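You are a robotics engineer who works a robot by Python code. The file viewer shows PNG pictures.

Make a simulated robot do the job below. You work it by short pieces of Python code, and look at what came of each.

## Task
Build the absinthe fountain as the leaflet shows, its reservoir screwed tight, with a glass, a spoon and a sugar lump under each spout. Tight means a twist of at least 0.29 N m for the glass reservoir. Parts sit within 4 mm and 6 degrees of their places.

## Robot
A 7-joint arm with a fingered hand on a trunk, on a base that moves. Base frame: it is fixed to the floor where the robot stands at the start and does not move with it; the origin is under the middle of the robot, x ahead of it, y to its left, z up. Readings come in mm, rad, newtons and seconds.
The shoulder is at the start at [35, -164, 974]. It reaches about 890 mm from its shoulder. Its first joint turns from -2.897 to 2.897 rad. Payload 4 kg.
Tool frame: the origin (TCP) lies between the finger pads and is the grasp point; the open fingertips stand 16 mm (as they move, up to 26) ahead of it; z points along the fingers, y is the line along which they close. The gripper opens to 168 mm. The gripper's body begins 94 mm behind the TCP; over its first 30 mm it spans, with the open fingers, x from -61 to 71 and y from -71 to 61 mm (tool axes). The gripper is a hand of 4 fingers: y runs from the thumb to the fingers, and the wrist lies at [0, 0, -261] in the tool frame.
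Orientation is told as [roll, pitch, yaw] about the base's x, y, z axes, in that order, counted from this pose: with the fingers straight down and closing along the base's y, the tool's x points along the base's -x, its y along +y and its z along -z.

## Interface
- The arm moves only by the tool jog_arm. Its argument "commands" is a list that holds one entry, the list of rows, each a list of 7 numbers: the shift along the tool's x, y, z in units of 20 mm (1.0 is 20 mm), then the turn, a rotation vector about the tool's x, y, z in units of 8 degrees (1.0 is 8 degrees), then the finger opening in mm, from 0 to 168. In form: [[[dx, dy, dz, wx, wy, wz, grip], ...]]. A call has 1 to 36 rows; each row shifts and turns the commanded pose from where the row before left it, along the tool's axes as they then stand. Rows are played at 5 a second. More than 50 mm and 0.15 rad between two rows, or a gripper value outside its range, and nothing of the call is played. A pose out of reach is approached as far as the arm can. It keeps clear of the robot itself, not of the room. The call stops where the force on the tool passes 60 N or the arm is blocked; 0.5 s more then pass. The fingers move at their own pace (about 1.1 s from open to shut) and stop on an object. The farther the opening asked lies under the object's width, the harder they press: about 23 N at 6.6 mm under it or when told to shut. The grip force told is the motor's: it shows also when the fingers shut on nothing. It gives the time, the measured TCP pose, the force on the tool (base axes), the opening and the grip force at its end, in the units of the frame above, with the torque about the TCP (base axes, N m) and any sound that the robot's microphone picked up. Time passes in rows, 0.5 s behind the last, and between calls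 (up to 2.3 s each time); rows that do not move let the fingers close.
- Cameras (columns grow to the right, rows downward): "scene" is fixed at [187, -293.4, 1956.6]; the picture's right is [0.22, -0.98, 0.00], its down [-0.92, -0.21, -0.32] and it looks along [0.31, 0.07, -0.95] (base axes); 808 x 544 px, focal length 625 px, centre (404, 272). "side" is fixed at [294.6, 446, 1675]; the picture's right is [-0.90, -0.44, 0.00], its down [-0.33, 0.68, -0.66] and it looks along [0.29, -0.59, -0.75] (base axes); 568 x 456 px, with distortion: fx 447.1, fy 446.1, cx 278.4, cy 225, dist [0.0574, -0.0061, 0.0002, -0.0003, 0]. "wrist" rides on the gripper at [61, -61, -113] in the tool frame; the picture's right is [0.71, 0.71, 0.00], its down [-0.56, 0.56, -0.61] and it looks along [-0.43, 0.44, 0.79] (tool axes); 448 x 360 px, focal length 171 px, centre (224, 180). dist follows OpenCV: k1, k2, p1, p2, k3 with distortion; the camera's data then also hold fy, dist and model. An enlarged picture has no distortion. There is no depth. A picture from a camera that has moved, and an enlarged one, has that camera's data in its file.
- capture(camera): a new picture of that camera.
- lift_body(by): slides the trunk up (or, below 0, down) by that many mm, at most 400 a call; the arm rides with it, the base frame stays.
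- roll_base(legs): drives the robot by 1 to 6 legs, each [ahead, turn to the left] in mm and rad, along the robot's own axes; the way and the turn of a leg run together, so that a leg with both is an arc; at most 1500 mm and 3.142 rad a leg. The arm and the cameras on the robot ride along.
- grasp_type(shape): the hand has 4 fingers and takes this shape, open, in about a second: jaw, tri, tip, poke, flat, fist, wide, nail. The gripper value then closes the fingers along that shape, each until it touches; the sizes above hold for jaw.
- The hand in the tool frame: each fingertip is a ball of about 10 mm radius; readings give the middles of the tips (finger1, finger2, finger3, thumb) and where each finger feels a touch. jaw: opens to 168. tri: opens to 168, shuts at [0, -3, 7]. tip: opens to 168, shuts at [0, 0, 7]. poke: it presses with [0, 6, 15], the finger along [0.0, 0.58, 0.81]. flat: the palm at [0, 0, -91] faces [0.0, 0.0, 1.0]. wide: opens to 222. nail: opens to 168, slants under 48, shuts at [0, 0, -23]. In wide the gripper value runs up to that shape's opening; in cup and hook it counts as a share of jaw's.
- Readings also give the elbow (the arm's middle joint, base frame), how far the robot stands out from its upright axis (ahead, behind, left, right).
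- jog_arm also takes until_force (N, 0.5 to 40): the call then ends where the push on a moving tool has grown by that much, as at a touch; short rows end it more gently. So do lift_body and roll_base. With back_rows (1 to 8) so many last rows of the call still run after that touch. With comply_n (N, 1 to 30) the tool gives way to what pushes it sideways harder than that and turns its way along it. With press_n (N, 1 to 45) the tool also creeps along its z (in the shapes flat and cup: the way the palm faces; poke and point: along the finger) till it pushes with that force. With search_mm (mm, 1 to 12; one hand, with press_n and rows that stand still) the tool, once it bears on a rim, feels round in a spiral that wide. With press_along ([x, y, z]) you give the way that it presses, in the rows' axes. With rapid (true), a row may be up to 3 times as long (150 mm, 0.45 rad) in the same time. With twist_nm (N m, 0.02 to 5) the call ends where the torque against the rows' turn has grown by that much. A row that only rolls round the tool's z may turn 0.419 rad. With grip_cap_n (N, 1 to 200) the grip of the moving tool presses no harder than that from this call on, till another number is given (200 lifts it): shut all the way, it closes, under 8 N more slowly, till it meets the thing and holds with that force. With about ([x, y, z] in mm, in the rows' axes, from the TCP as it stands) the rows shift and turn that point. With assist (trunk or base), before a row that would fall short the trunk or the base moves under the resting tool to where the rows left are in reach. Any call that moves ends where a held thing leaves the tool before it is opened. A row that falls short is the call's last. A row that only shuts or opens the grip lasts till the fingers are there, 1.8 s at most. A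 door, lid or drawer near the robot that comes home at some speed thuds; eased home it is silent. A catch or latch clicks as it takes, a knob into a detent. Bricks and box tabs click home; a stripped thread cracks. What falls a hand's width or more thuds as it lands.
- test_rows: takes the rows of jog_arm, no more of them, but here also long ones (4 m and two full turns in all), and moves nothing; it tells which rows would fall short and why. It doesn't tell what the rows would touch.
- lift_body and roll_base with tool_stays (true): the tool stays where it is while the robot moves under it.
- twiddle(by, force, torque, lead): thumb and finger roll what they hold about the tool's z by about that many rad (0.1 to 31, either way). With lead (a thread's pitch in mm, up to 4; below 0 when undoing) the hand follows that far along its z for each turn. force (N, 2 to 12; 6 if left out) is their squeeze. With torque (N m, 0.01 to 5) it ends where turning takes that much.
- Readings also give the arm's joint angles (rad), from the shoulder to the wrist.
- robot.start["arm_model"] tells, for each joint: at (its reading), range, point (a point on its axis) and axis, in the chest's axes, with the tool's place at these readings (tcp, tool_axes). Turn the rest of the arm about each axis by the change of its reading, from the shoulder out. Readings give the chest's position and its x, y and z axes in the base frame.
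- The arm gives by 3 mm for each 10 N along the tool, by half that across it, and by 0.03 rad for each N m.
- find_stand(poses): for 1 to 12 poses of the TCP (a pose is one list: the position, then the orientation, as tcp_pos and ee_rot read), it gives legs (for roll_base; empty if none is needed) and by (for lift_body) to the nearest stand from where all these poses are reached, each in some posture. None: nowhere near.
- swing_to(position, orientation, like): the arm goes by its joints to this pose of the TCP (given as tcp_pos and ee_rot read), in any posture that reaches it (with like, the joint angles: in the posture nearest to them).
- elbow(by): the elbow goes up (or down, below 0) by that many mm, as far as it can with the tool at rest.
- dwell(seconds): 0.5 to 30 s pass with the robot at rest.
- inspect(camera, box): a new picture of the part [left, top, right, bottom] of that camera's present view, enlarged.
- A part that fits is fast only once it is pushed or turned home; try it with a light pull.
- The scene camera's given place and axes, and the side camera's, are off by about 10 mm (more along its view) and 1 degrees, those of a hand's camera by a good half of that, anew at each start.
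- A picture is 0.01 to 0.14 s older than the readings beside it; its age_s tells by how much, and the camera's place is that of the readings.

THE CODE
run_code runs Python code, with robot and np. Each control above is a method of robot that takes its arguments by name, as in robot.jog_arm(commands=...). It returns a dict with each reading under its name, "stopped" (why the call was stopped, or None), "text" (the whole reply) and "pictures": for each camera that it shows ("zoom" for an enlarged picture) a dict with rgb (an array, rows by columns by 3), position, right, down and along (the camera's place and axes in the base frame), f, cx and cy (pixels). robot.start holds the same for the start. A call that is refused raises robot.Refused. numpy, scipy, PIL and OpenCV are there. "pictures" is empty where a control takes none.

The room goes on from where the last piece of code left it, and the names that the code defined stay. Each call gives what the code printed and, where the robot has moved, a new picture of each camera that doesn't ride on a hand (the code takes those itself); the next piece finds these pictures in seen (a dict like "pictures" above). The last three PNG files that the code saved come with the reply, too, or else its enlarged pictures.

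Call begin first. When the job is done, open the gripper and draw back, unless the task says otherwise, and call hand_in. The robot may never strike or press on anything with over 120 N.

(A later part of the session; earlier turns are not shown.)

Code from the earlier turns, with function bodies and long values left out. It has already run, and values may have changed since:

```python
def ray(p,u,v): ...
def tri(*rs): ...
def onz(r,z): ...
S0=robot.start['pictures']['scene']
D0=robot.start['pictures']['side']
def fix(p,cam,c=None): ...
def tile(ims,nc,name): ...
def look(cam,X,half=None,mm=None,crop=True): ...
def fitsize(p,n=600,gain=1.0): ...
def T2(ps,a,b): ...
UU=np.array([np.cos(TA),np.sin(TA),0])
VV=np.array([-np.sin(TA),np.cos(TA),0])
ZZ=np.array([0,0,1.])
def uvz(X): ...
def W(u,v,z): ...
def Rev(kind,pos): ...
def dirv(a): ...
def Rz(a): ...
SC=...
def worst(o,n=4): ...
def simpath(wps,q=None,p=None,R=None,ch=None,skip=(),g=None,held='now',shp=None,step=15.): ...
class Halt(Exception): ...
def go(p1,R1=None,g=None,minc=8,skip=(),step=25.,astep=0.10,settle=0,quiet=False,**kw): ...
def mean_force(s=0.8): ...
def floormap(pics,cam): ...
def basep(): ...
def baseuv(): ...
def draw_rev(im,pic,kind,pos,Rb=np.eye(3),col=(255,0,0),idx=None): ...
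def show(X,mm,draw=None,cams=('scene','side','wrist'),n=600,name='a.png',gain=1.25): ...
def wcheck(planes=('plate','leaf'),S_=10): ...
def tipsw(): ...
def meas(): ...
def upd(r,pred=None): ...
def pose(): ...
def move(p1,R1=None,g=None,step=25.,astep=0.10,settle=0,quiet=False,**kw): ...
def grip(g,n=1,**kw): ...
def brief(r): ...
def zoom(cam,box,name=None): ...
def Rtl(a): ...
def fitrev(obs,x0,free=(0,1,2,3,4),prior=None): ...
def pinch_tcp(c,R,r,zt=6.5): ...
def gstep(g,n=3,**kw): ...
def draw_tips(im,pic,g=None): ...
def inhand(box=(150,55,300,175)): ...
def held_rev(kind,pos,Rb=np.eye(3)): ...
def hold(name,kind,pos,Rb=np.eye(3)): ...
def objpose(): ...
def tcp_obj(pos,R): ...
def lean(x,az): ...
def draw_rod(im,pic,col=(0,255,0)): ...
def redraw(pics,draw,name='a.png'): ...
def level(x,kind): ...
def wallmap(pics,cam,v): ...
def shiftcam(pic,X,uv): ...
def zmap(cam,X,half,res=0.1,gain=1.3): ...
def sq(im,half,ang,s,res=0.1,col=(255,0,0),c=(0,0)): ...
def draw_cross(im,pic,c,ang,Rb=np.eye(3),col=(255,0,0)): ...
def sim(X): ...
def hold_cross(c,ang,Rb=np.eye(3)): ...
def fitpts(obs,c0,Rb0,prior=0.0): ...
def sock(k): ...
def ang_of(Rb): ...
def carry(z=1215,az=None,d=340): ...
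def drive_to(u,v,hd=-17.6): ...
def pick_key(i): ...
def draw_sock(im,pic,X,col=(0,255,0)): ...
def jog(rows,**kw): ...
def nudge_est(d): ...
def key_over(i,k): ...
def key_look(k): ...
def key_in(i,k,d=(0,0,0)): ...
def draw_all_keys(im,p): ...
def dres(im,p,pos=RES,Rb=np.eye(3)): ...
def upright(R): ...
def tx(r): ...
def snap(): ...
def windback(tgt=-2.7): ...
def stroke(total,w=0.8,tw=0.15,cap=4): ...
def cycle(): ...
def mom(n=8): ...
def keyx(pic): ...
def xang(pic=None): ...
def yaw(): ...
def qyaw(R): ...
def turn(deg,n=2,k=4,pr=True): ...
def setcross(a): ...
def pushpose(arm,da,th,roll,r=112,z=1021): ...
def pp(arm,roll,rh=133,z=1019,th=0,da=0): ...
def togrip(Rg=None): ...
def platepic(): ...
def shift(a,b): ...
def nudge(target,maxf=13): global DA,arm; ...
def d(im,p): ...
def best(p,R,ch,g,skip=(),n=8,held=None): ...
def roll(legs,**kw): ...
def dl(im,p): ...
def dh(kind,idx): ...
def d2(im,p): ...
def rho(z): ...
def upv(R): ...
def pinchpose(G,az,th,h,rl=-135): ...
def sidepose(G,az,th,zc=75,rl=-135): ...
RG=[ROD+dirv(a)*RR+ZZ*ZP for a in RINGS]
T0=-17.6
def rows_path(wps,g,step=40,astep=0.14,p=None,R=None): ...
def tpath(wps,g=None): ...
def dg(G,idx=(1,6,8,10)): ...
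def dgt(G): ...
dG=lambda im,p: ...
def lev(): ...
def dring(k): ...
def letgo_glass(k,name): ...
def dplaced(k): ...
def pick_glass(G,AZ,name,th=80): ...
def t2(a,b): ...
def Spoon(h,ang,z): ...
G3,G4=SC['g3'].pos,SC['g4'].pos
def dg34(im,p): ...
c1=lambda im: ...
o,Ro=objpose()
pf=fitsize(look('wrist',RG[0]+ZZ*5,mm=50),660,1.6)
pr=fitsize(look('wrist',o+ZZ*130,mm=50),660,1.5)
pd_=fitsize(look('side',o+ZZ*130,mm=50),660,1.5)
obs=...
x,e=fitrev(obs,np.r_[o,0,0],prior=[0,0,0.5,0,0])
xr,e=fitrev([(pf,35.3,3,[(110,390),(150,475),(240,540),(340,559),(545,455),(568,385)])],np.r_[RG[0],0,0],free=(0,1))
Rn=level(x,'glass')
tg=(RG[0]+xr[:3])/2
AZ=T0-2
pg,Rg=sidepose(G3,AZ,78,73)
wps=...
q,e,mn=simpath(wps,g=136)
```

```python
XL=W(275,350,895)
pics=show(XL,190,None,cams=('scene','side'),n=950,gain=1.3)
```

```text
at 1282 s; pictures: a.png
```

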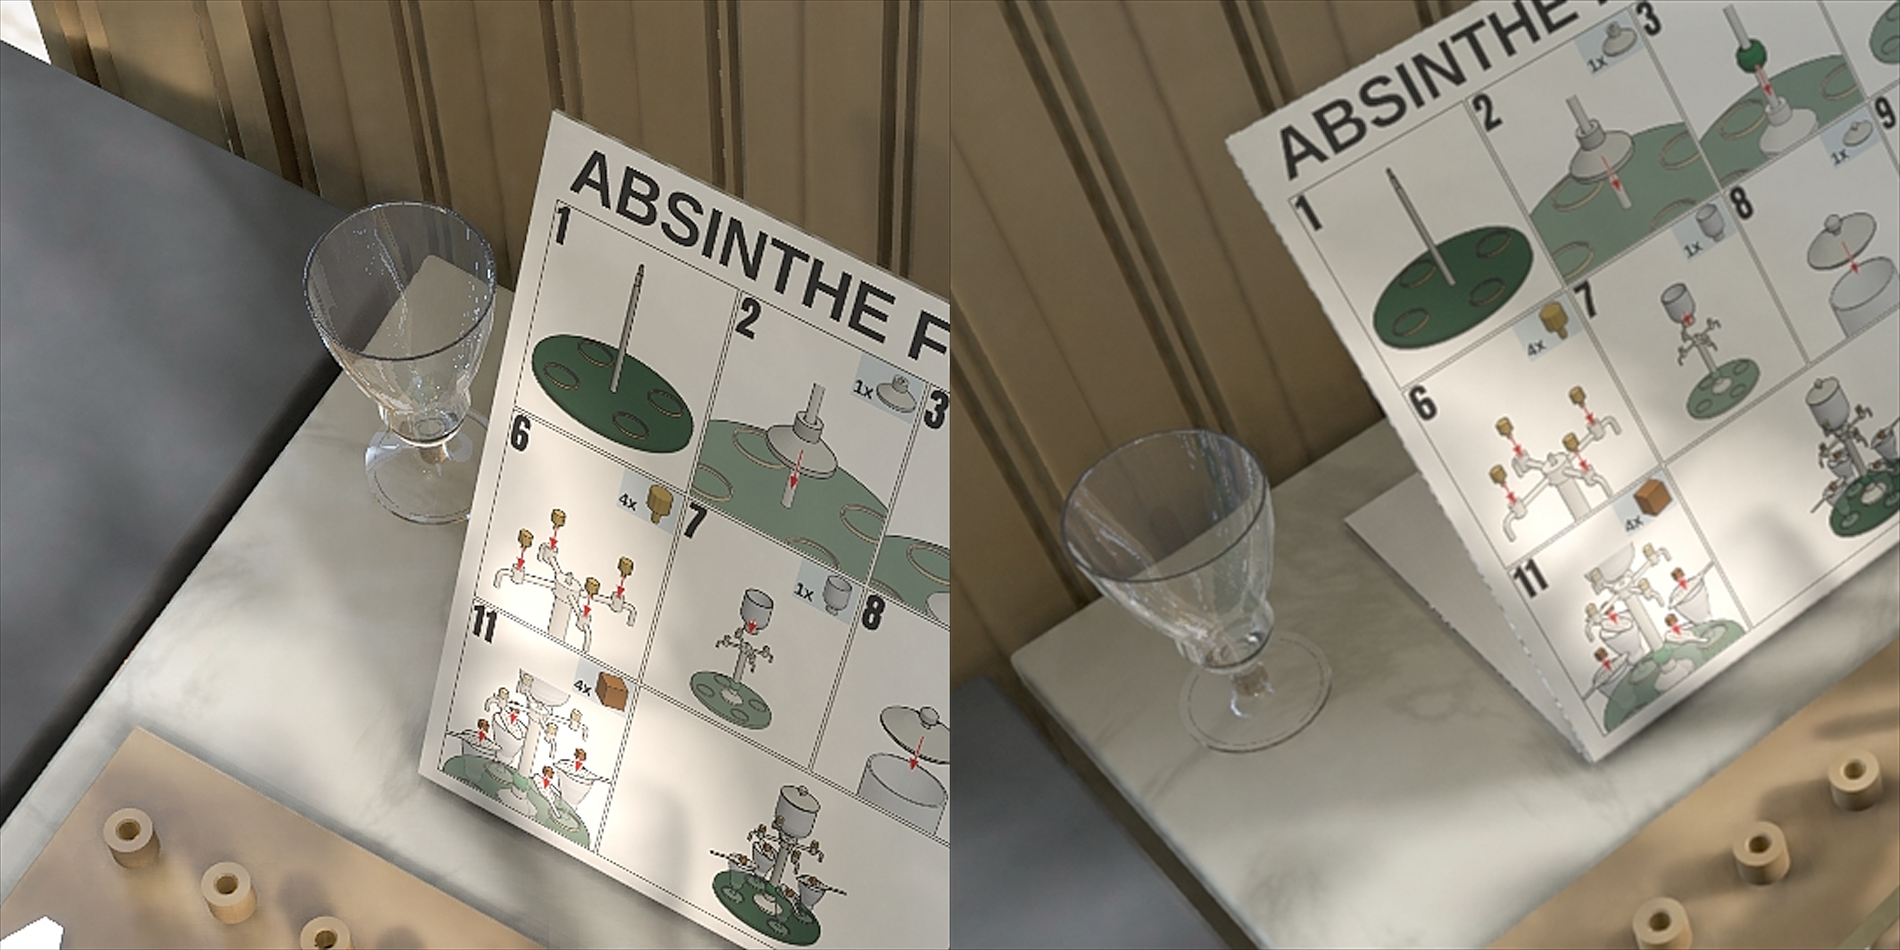

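```python
c1_=T2(pics,(554,112),(1226-950,139));c2_=T2(pics,(418,772),(1597-950,764))
print(uvz(c1_[0]),c1_[1],uvz(c2_[0]),c2_[1],SC['leaflet'](np.array([c1_[0],c2_[0],(c1_[0]+c2_[0])/2])),uvz(onz(ray(pics[1],1343-950,520),762)))
for az,th in ((-2,78),(0,76),(0,74),(1,75),(-1,74)):
    AZ=T0+az;pg,Rg=sidepose(G3,AZ,th,73)
    wps=[(W(20,300,930),Rz(-20)@Rg),(W(100,425,930),Rg),(pg-dirv(AZ)*130+ZZ*50,Rg),(pg-dirv(AZ)*40+ZZ*24,Rg),(pg+ZZ*22,Rg),(pg,Rg)]
    q,e,mn=simpath(wps,g=136,skip=('g3','table','table2'));print(az,th,q.round(2),worst(mn,4))
```

```text
[ 353.3   349.07 1025.8 ] 0.18 [202.83 350.18 765.41] 0.84 [ 2.06 -1.17  0.45] [396.75 349.5  762.  ]
-2 78 [-0.41  0.71  1.21  1.06 -0.29 -0.47  2.17] [(7.9, 'leaflet', 'knuckle0'), (8.8, 'cp0', 'j6'), (15.8, 'leafbase', 'knuckle1'), (19.2, 'coupes', 'j6')]
0 76 [-0.38  0.7   1.2   1.06 -0.33 -0.41  2.14] [(6.3, 'leaflet', 'knuckle1'), (13.3, 'leafbase', 'knuckle1'), (17.3, 'cp0', 'knuckle2'), (28.4, 'coupes', 'j6')]
0 74 [-0.37  0.68  1.18  1.06 -0.31 -0.36  2.16] [(6.3, 'leaflet', 'knuckle1'), (13.3, 'leafbase', 'knuckle1'), (17.1, 'cp0', 'knuckle2'), (28.6, 'coupes', 'j6')]
1 75 [-0.37  0.69  1.19  1.05 -0.35 -0.38  2.13] [(4.3, 'leaflet', 'knuckle1'), (11.5, 'leafbase', 'knuckle1'), (19.7, 'cp0', 'knuckle2'), (32.6, 'coupes', 'knuckle3')]
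-1 74 [-0.38  0.68  1.18  1.06 -0.29 -0.37  2.17] [(7.1, 'leaflet', 'knuckle0'), (14.6, 'cp0', 'knuckle2'), (14.6, 'leafbase', 'knuckle1'), (24.1, 'coupes', 'j6')]
at 1282 s; pictures: none, as the robot has not moved
```

```python
AZ=T0-1;pg,Rg=sidepose(G3,AZ,75,73)
wps=[(W(20,300,930),Rz(-20)@Rg,100),(W(100,425,940),Rg,100),(pg-dirv(AZ)*130+ZZ*55+VV*3,Rg,100),(pg-dirv(AZ)*62+ZZ*26+VV*3,Rg,100)]
for w,Rw,g_ in wps: go(w,Rw,g_,minc=8,step=20)
go(pg-dirv(AZ)*42+ZZ*24+VV*2,Rg,134,minc=4,step=6)
pics=show(G3+ZZ*75,100,dgt(G3),cams=('scene','side','wrist'),n=660)
```

```text
t 1284.5 pos [616.84  28.97 930.14] rot [-1.207, 0.754, 1.153] F [ 0.6  0.2 -0.7] M [0.01, 0.01, -0.04] w 99.6 gf 0.1 stop 
    q [-0.67, 1.63, 0.39, 2.26, -0.72, -0.62, 1.7] clear [(45.7, 'plate', 'tip1'), (49.1, 'gF', 'tip0'), (51.7, 'spA', 'tip2')]
t 1286.6 pos [731.36 124.16 939.09] rot [-1.209, 0.75, 1.499] F [-0.1 -0.1  0.6] M [0.03, -0.02, 0.06] w 99.6 gf 0.0 stop 
    q [-0.68, 1.41, 0.44, 2.12, -0.78, -0.48, 1.7] clear [(37.1, 'coupes', 'knuckle2'), (42.9, 'cp0', 'tip2'), (88.4, 'cu0', 'tip2')]
t 1288.3 pos [832.7  101.81 890.48] rot [-1.208, 0.748, 1.498] F [0.5 0.1 0.6] M [0.01, -0.02, 0.01] w 99.7 gf 0.0 stop 
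    q [-0.6, 1.09, 0.73, 1.76, -0.54, -0.55, 1.92] clear [(15.5, 'cp0', 'knuckle2'), (27.5, 'coupes', 'knuckle2'), (45.0, 'leaflet', 'tip1')]
t 1289.6 pos [897.24  80.11 860.85] rot [-1.212, 0.756, 1.497] F [1.3 1.1 0.2] M [-0.01, -0.01, 0.01] w 99.7 gf 0.1 stop 
    q [-0.5, 0.88, 0.94, 1.45, -0.4, -0.51, 2.05] clear [(15.5, 'g3', 'tip0'), (19.8, 'leaflet', 'knuckle1'), (26.5, 'coupes', 'j6')]
Traceback (most recent call last):
  File "code167", line 4, in <module>
    go(pg-dirv(AZ)*42+ZZ*24+VV*2,Rg,134,minc=4,step=6)
    ~~^^^^^^^^^^^^^^^^^^^^^^^^^^^^^^^^^^^^^^^^^^^^^^^^
  File "code25", line 29, in go
    if w[0][0]<minc: raise Halt('clearance %s'%w)
                     ^^^^^^^^^^^^^^^^^^^^^^^^^^^^
Halt: clearance [(2.4, 'g3', 'tip0'), (12.5, 'leaflet', 'knuckle1'), (21.9, 'leafbase', 'knuckle1')]
at 1290 s; pictures: scene, side
```

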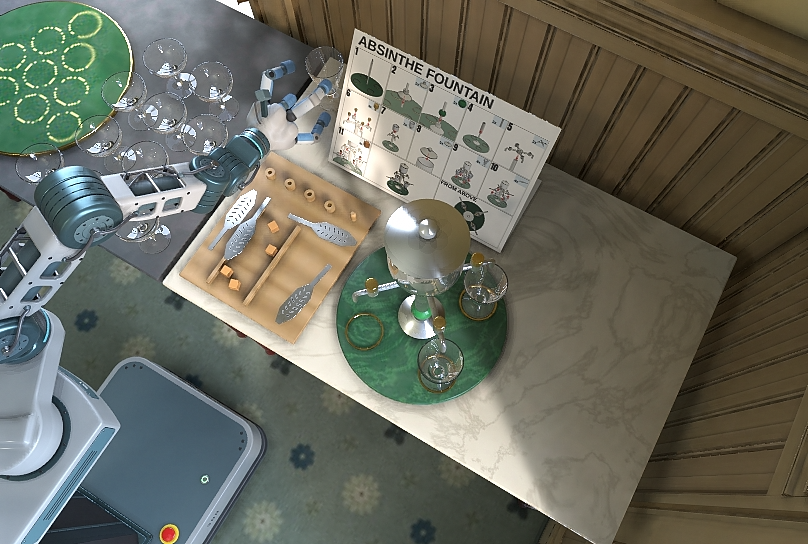

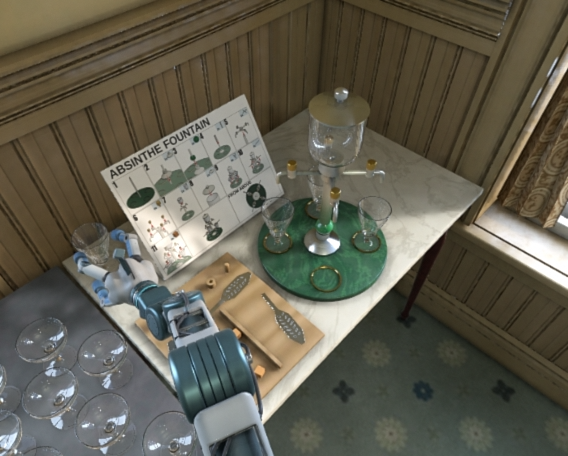

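```python
grip(134,3)
go(pg-dirv(AZ)*35+ZZ*24+VV*2,Rg,134,minc=4,step=6)
pics=show(G3+ZZ*75,100,dgt(G3),cams=('scene','side','wrist'),n=660)
```

```text
t 1292.3 pos [922.57  70.67 858.56] rot [-1.211, 0.756, 1.5] F [ 0.8  0.  -0.3] M [0.0, -0.03, -0.02] w 134.8 gf 0.1 stop 
    q [-0.45, 0.79, 1.01, 1.32, -0.35, -0.46, 2.11] clear [(10.2, 'leaflet', 'knuckle1'), (14.6, 'g3', 'tip0'), (18.5, 'leafbase', 'knuckle1')]
at 1292 s; pictures: scene, side, a.png
```

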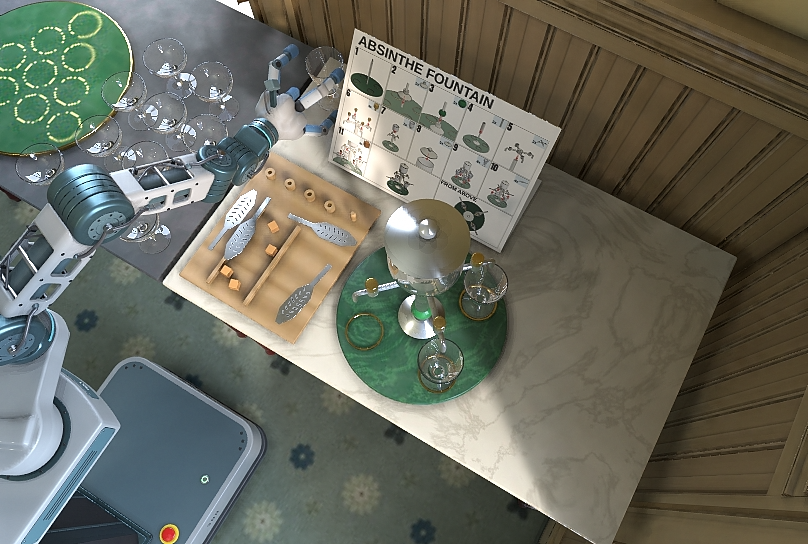

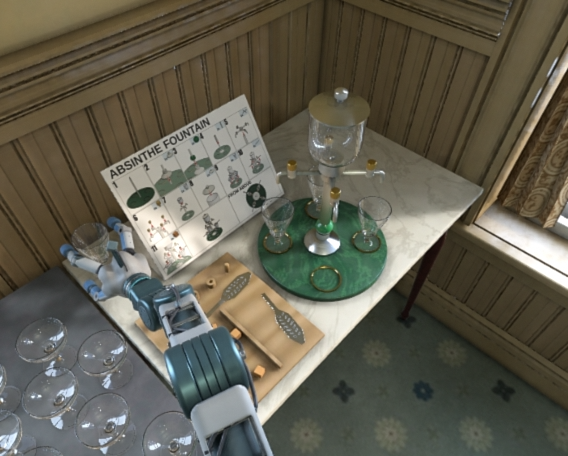

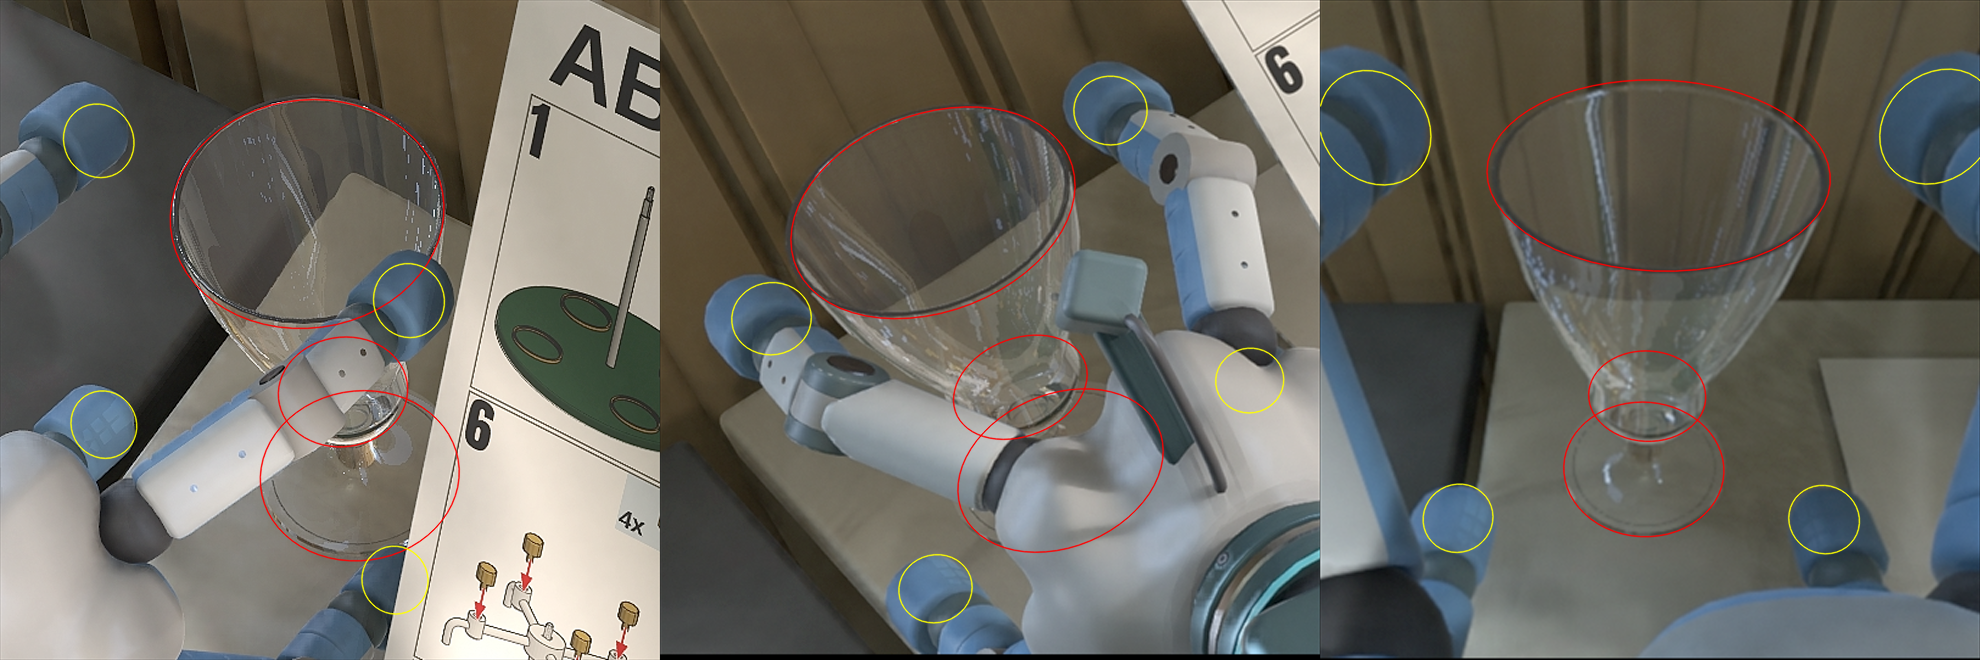

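```python
def pick_glass(G,AZ,name,th=80,g=134):
    pg,Rg=sidepose(G,AZ,th,73)
    SC[name]=Rev('glass',G)
    go(pg+ZZ*22,Rg,g,minc=1,step=8,quiet=True)
    r=go(pg,Rg,g,minc=0.5,step=5,until_force=3,quiet=True)
    if r['stopped']: raise Halt('touch')
    grip(120,3);grip(0,4,grip_cap_n=6);r=gstep(0,4)
    if r.get('touch') is None or any(t is None for t in r['touch']): r=gstep(0,3)
    hold(name,'glass',G)
    p,R=pose();r=move(p+ZZ*14,R,0,step=3);print(mean_force())
pick_glass(G3+VV*0.5,AZ,'g3',75)
pics=show(objpose()[0]+ZZ*65,95,dG,cams=('scene','side','wrist'),n=660)
R=lev();o,_=objpose()
Rb_=Rz(-37)@R
wps=[(tcp_obj(np.r_[o[:2],800]-UU*20,R),R),(tcp_obj(W(220,425,850),R),R),(tcp_obj(W(110,385,850),R),R),(tcp_obj(W(20,270,840),Rz(-25)@R),Rz(-25)@R),(tcp_obj(W(-70,160,815),Rb_),Rb_),(tcp_obj(RG[1]+ZZ*24,Rb_),Rb_),(tcp_obj(RG[1]+ZZ*1,Rb_),Rb_)]
q,e,mn=simpath(wps);print(q.round(2),e,worst(mn,9));print(tpath(wps))
```

```text
0 w 84.7 gf 6.6 F [1.3, -0.3, -0.9] tips [[59.8, 0.3, 6.7], [-0.6, 35.9, 7.7], [-34.7, -0.5, 6.6], [0.6, -60.0, 7.4]] touch [[59.4, -7.4, -8.3], [-4.1, 29.8, 9.1], [-29.0, 4.3, 8.0], [5.9, -57.7, -2.7]]
t 1301.2 pos [955.6   57.52 848.77] rot [-1.205, 0.747, 1.503] F [-0.3 -0.6 -1.6] M [-0.01, 0.01, -0.01] w 84.4 gf 5.9 stop 
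(array([-0.4,  0.4, -1.5]), array([-0.01,  0.  ,  0.  ]))
[-0.33  1.73  0.76  2.04 -0.93 -0.62  1.46] 0.0009971855854141191 [(0.8, 'plate', 'held'), (11.1, 'leaflet', 'knuckle0'), (17.0, 'table', 'held'), (18.8, 'leafbase', 'knuckle1'), (28.2, 'coupes', 'j6'), (35.0, 'cp0', 'j6'), (36.7, 'tray', 'knuckle2'), (38.4, 'foot', 'held'), (41.0, 'table2', 'held')]
('every row is in reach', 9)
at 1302 s; pictures: scene, side, a.png
```

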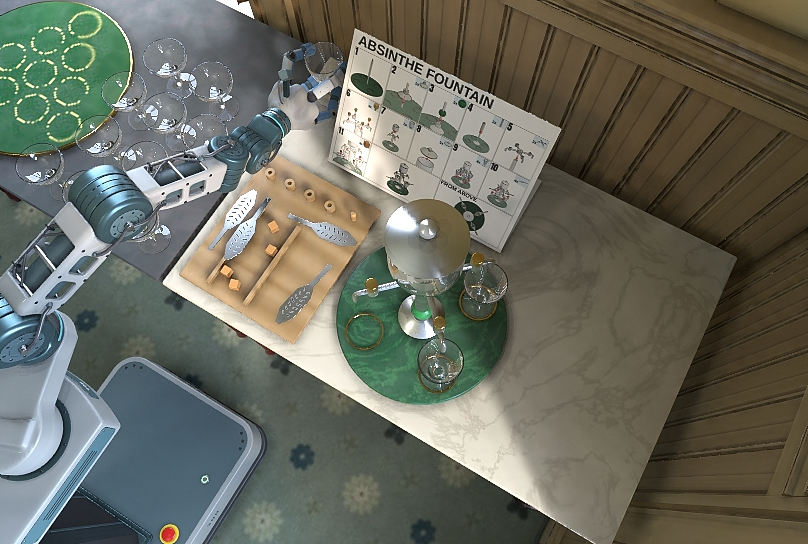

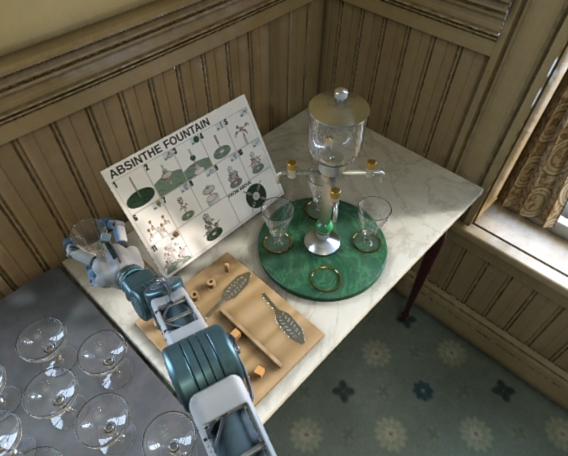

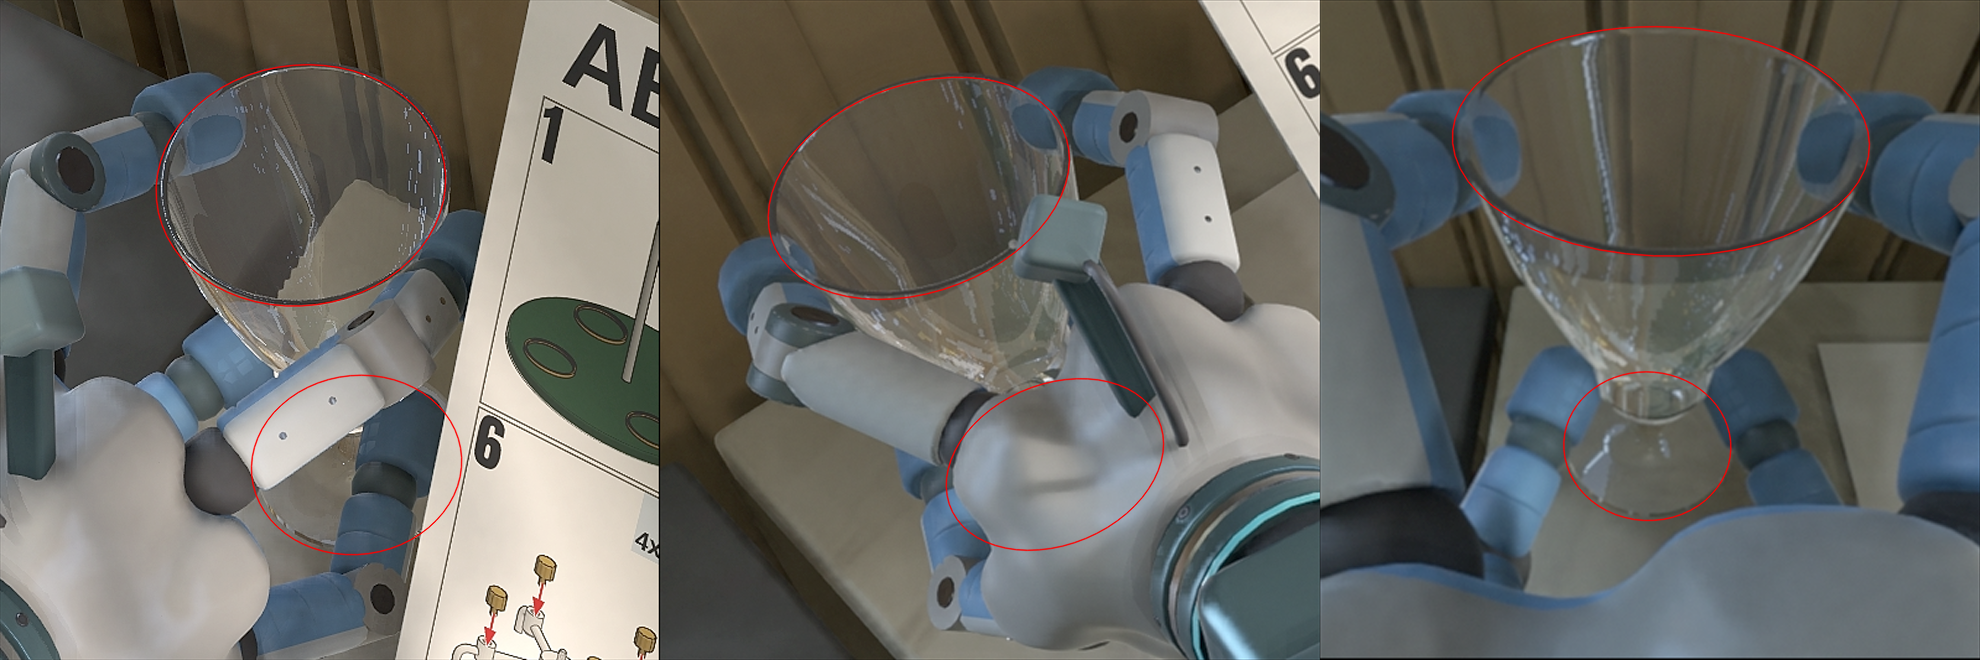

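```python
Rb_=Rz(-45)@R
wps=wps[:4]+[(tcp_obj(W(-70,160,815),Rb_),Rb_),(tcp_obj(RG[1]+ZZ*24,Rb_),Rb_)]
for w,Rw in wps: go(w,Rw,0,minc=8,step=14,astep=0.06)
go(tcp_obj(RG[1]+ZZ*8,Rb_),Rb_,0,minc=3,step=5)
o,Ro=objpose()
pics=show(RG[1]+ZZ*5,55,None,cams=('scene','side','wrist'),n=660,name=None,gain=1.5)
prs=show(o+ZZ*130,55,None,cams=('scene','side','wrist'),n=660,name=None,gain=1.5)
ims=[]
for p_ in pics+prs:
    im=p_['rgb'].copy();dring(1)(im,p_);ims.append(im)
tile(ims,3,'a.png')
```

```text
t 1303.8 pos [936.46  63.48 873.73] rot [-1.205, 0.748, 1.501] F [-1.2 -0.5 -2.3] M [0.03, -0.02, 0.0] w 83.6 gf 5.5 stop 
    q [-0.41, 0.74, 1.01, 1.25, -0.32, -0.39, 2.15] clear [(11.1, 'leaflet', 'knuckle0'), (18.8, 'leafbase', 'knuckle1'), (23.5, 'table', 'held')]
t 1306.1 pos [839.73  89.42 924.42] rot [-1.212, 0.758, 1.497] F [-0.3  0.1 -2.7] M [0.0, -0.02, 0.04] w 83.7 gf 6.5 stop 
    q [-0.59, 1.09, 0.68, 1.7, -0.51, -0.46, 1.98] clear [(11.3, 'leaflet', 'knuckle1'), (18.9, 'leafbase', 'knuckle1'), (35.2, 'coupes', 'knuckle2')]
t 1309.1 pos [723.55  84.63 924.96] rot [-1.208, 0.748, 1.507] F [-0.6  0.2 -2.2] M [0.02, 0.0, 0.01] w 83.6 gf 6.3 stop 
    q [-0.58, 1.39, 0.52, 2.06, -0.88, -0.44, 1.62] clear [(43.2, 'cp0', 'knuckle2'), (44.3, 'coupes', 'knuckle2'), (44.3, 'leaflet', 'held')]
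t 1311.8 pos [603.32   4.4  913.26] rot [-1.211, 0.751, 1.06] F [-0.5  0.2 -1.9] M [0.04, 0.0, -0.01] w 83.6 gf 5.6 stop 
    q [-0.65, 1.6, 0.46, 2.24, -0.65, -0.71, 1.76] clear [(58.5, 'rail2', 'held'), (59.1, 'sock2', 'held'), (60.8, 'cu0', 'held')]
t 1314.6 pos [485.97 -72.84 890.23] rot [-1.203, 0.749, 0.716] F [-0.1 -0.1 -0.3] M [0.03, 0.01, 0.01] w 83.5 gf 5.9 stop 
    q [-0.52, 1.61, 0.47, 2.3, -0.42, -0.88, 1.95] clear [(38.8, 'plate', 'held'), (45.0, 'tray', 'held'), (45.8, 'spB', 'held')]
t 1316.3 pos [ 451.74 -143.41  874.72] rot [-1.205, 0.752, 0.717] F [-0.5 -0.4 -1.9] M [0.0, 0.02, -0.02] w 83.5 gf 6.4 stop 
    q [-0.42, 1.68, 0.64, 2.09, -0.62, -0.76, 1.77] clear [(23.8, 'plate', 'held'), (40.0, 'table', 'held'), (41.4, 'foot', 'held')]
t 1317.7 pos [ 451.2  -143.39  858.34] rot [-1.214, 0.753, 0.719] F [-0.5  0.8 -2. ] M [0.06, 0.03, -0.01] w 83.5 gf 5.4 stop 
    q [-0.43, 1.7, 0.71, 2.06, -0.68, -0.79, 1.7] clear [(7.8, 'plate', 'held'), (24.0, 'table', 'held'), (37.9, 'foot', 'held')]
at 1318 s; pictures: scene, side, a.png
```

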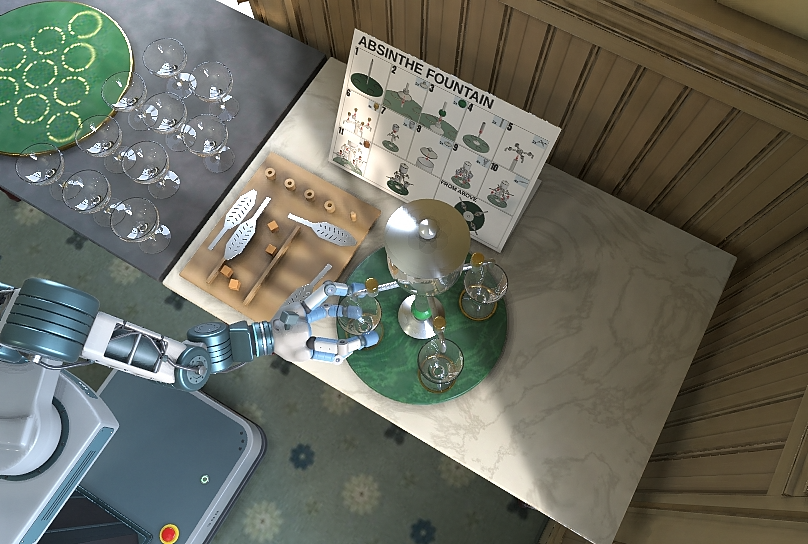

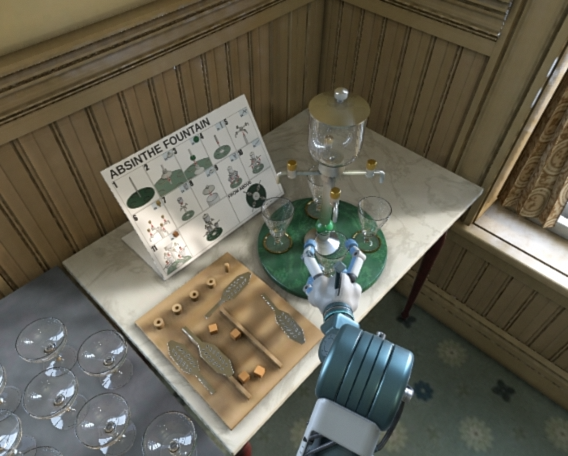

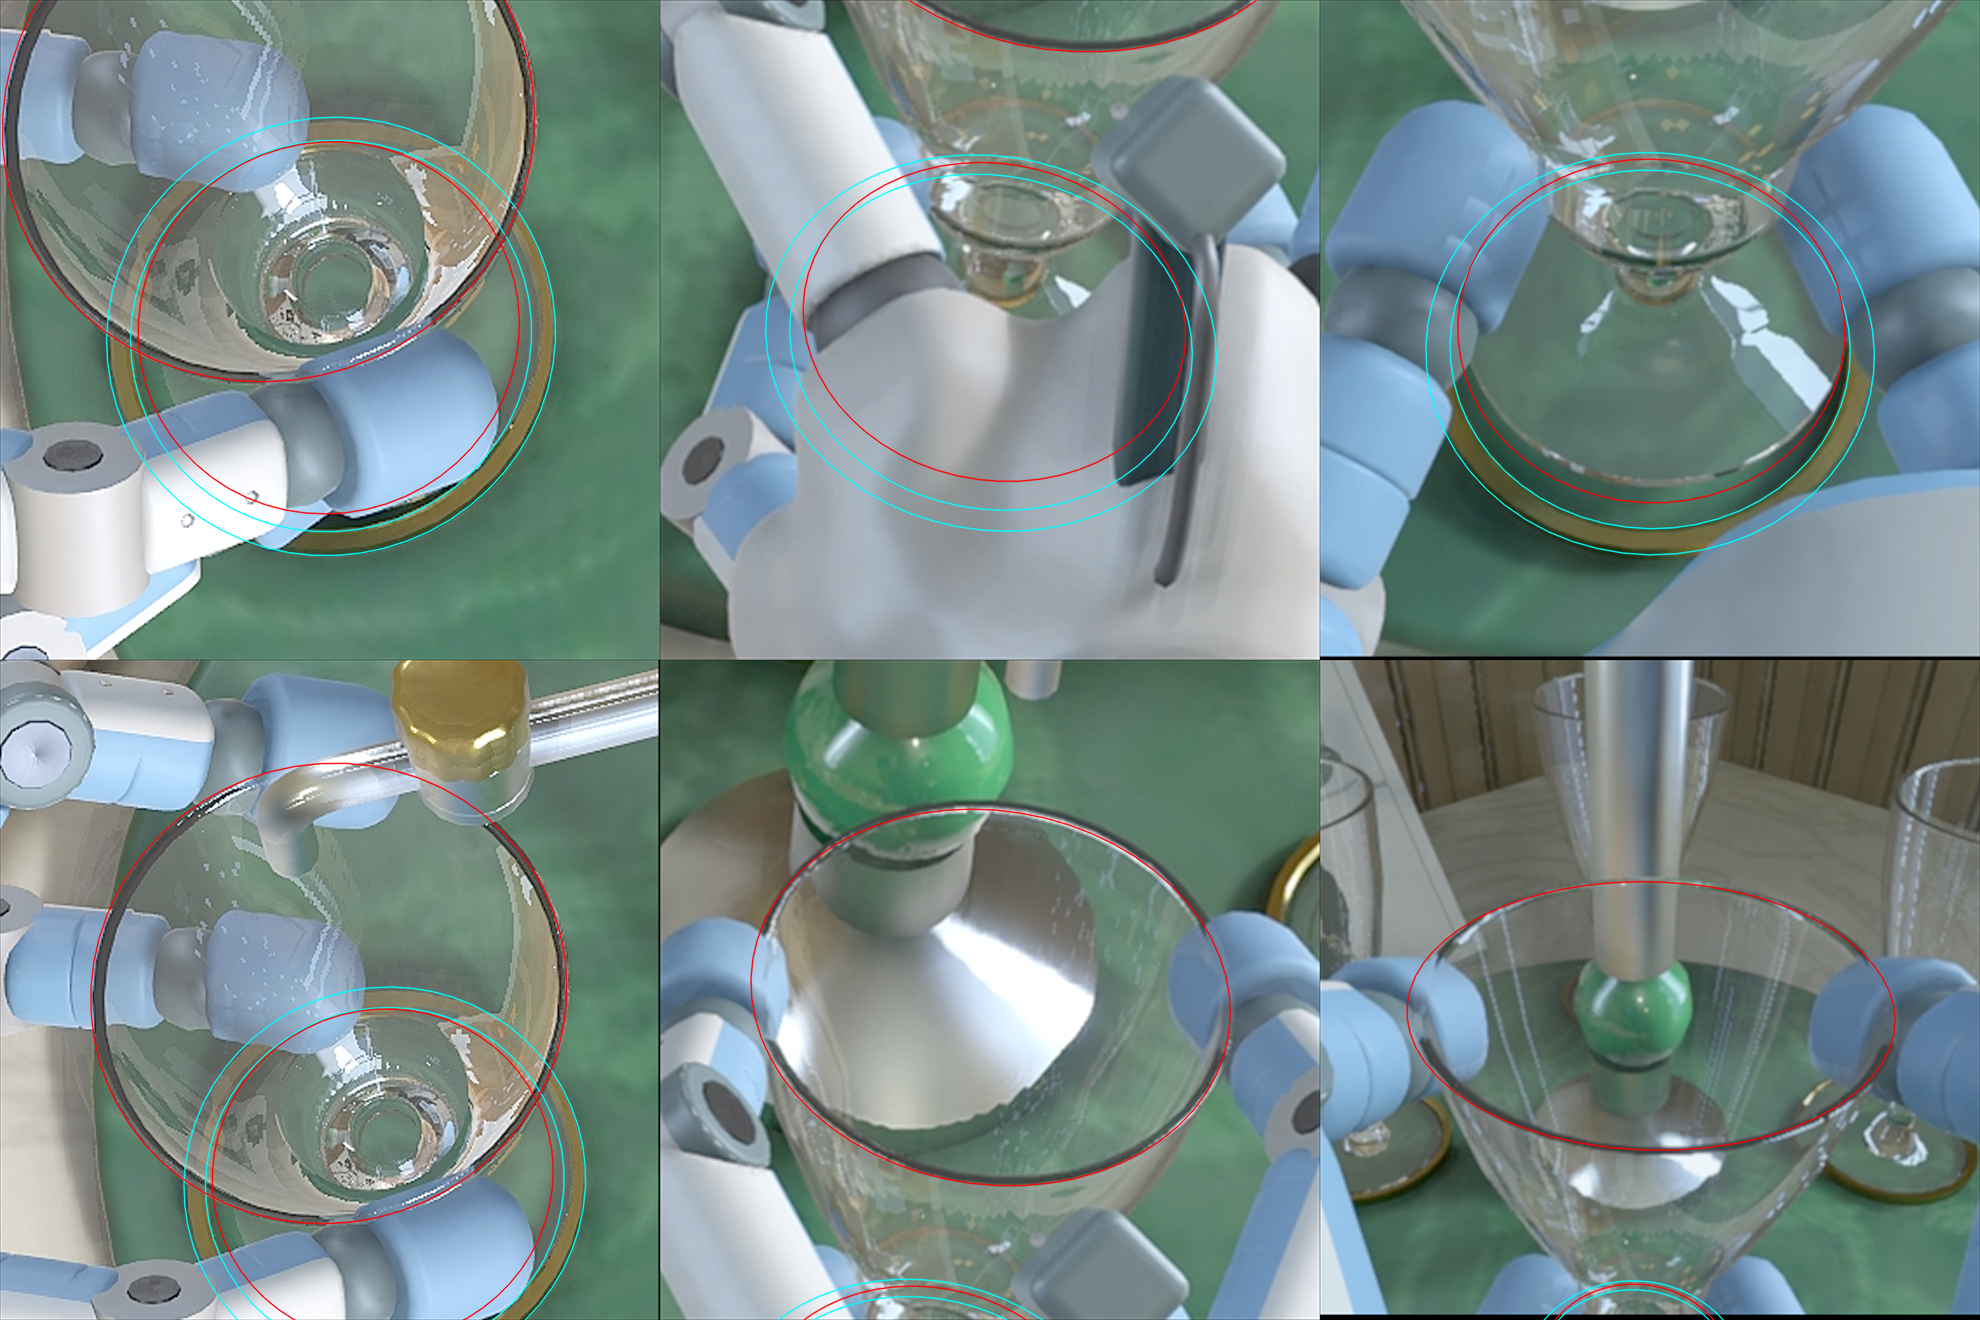

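```python
obs=[(pics[2],31.7,0.5,[(142,365),(180,425),(250,470),(330,485),(410,476),(470,443),(515,390)]),
(pics[0],31.7,1.5,[(540,345),(532,410),(470,487),(400,509)]),
(prs[0],39.2,129.6,[(99,340),(132,207),(240,124),(490,162),(563,320),(518,463),(330,559),(172,503)]),
(prs[1],39.2,129.6,[(102,270),(160,187),(300,145),(450,182),(538,252),(545,400),(470,495),(350,521),(200,485)]),
(prs[2],39.2,129.6,[(105,385),(180,455),(330,490),(480,455),(555,405),(130,280),(330,221),(530,280)])]
x,e=fitrev(obs,np.r_[o,0,0],prior=[0,0,0.5,0,0]);print(x[:3]-o,np.degrees(x[3:]),e,x[:3]-RG[1])
Rn=level(x,'glass');tg=RG[1]
r=move(tcp_obj(tg+ZZ*4.5,Rn),Rn,0,step=2,settle=1)
pics=show(RG[1]+ZZ*5,50,dring(1),cams=('scene','wrist'),n=800,gain=1.6)
```

```text
[ 0.02 -3.19  0.23] [-1.2   0.19] 2.34 [-0.04 -3.22  8.12]
t 1318.8 pos [ 450.98 -141.72  854.76] rot [-1.194, 0.739, 0.732] F [-0.1  0.8 -1.8] M [-0.02, 0.04, 0.0] w 83.2 gf 5.9 stop
at 1319 s; pictures: scene, side, a.png
```

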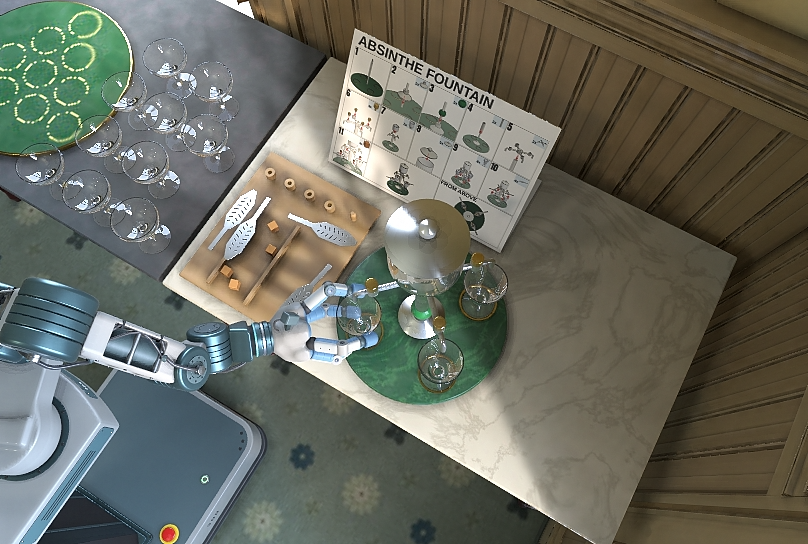

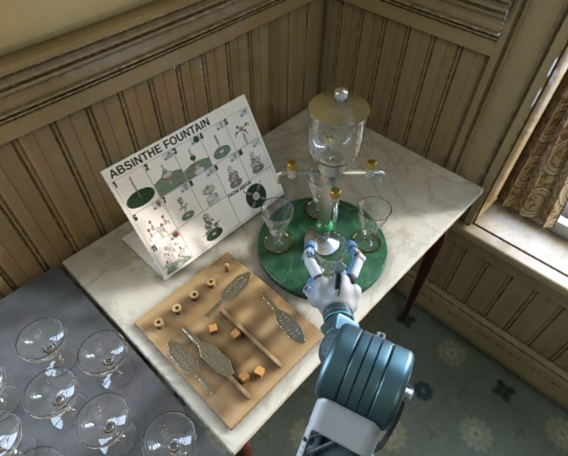

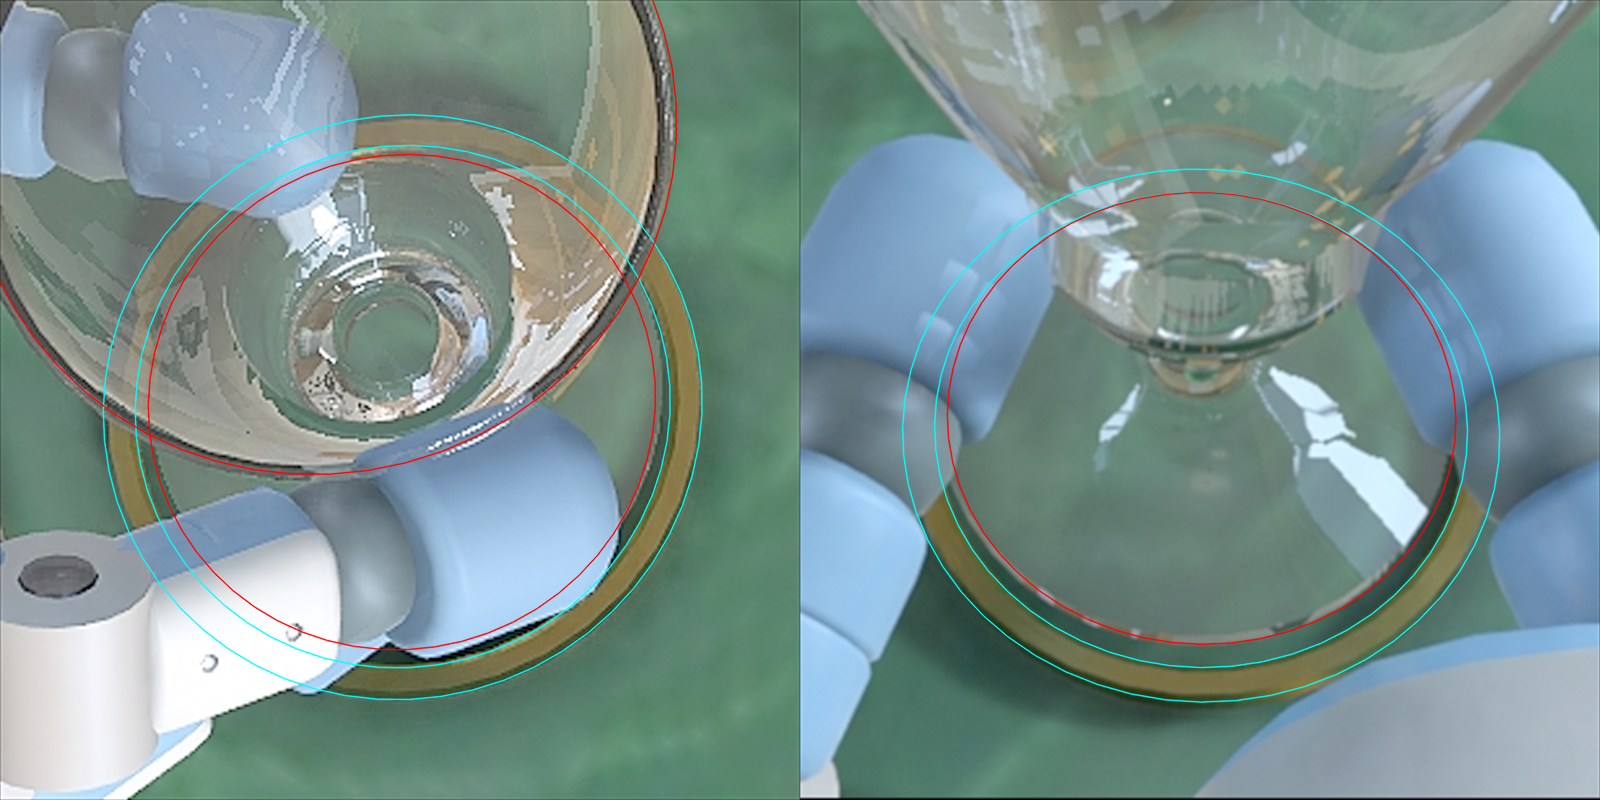

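```python
r=move(tcp_obj(tg-ZZ*2.5+np.array([0,0.3,0]),Rn),Rn,0,step=1.2,until_force=2.5)
print(objpose()[0]-RG[1],mean_force())
pics=show(RG[1]+ZZ*5,50,None,cams=('scene','wrist'),n=800,gain=1.6)
```

```text
t 1320.9 pos [ 451.19 -141.03  850.06] rot [-1.193, 0.74, 0.732] F [ 0.5 -0.2  0.4] M [0.02, 0.07, 0.02] w 83.3 gf 5.6 stop stopped in row 6: the force on the tool changed by as much a
[ 0.04  0.43 -0.29] (array([0.4, 0.2, 0.6]), array([-0.02,  0.01, -0.01]))
at 1322 s; pictures: scene, side, a.png
```

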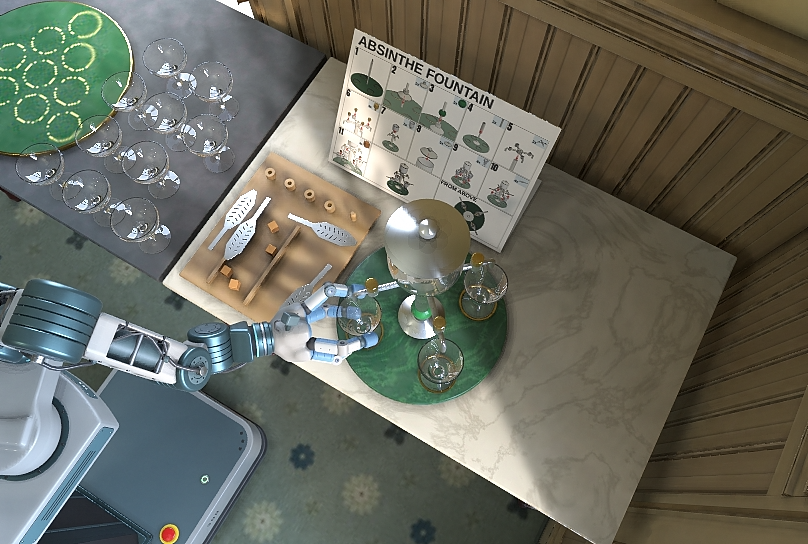

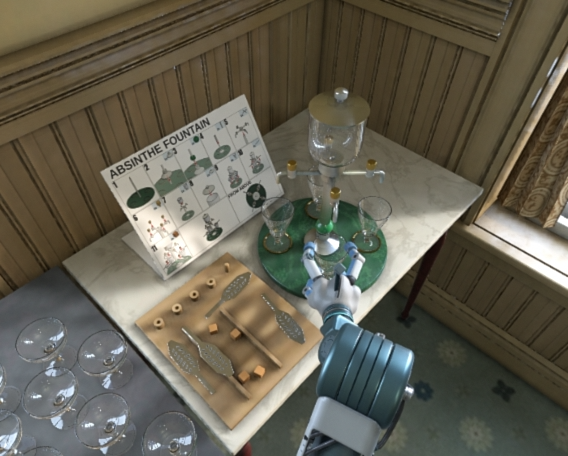

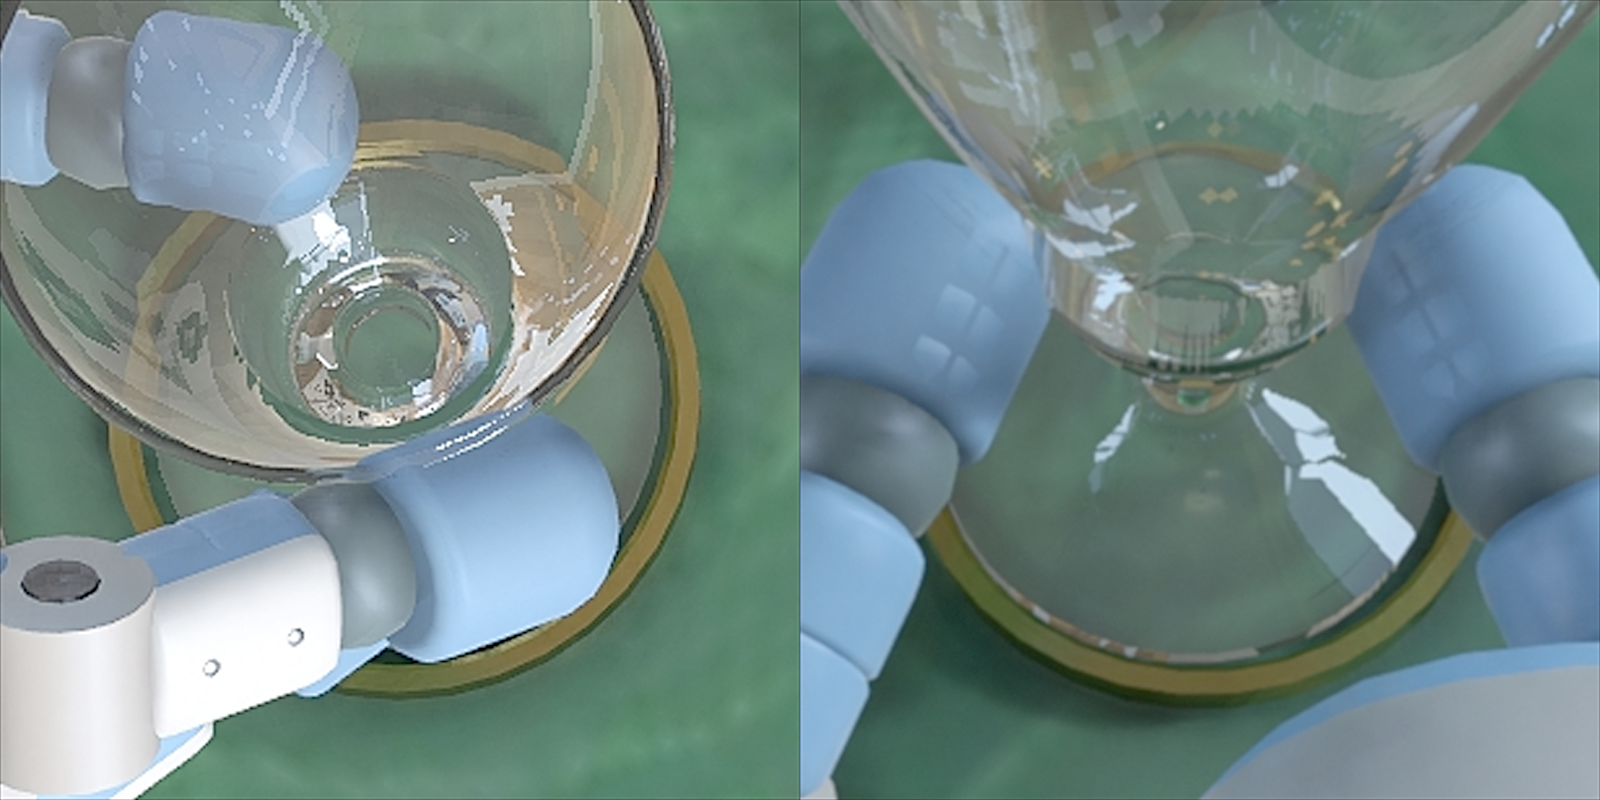

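```python
f=letgo_glass(1,'gL')
pics=show(RG[1]+ZZ*65,85,dplaced(1),cams=('scene','side','wrist'),n=660,name='b.png');print(xang())
sc=fix(S0,'scene');sd=fix(D0,'side')
XA=tri(ray(sc,469,217),ray(sd,256,195))[0];print(uvz(XA))
pa=[fitsize(look('side',XA,mm=62),950,1.5),fitsize(look('scene',XA,mm=62),950,1.5)]
tile([p_['rgb'] for p_ in pa],2,'a.png')
```

```text
t 1326.8 pos [408.11 -56.34 872.27] rot [-1.195, 0.739, 0.73] F [0.1 0.3 0.1] M [0.0, -0.01, 0.0] w 133.5 gf 0.0 stop 
    q [-0.65, 2.1, 0.61, 2.3, -0.92, -0.75, 1.43] clear [(7.2, 'gL', 'tip0'), (21.3, 'plate', 'tip1'), (34.2, 'tray', 'tip2')]
26.78488811058261
[224.23  18.56 805.76]
at 1327 s; pictures: scene, side, b.png, a.png
```

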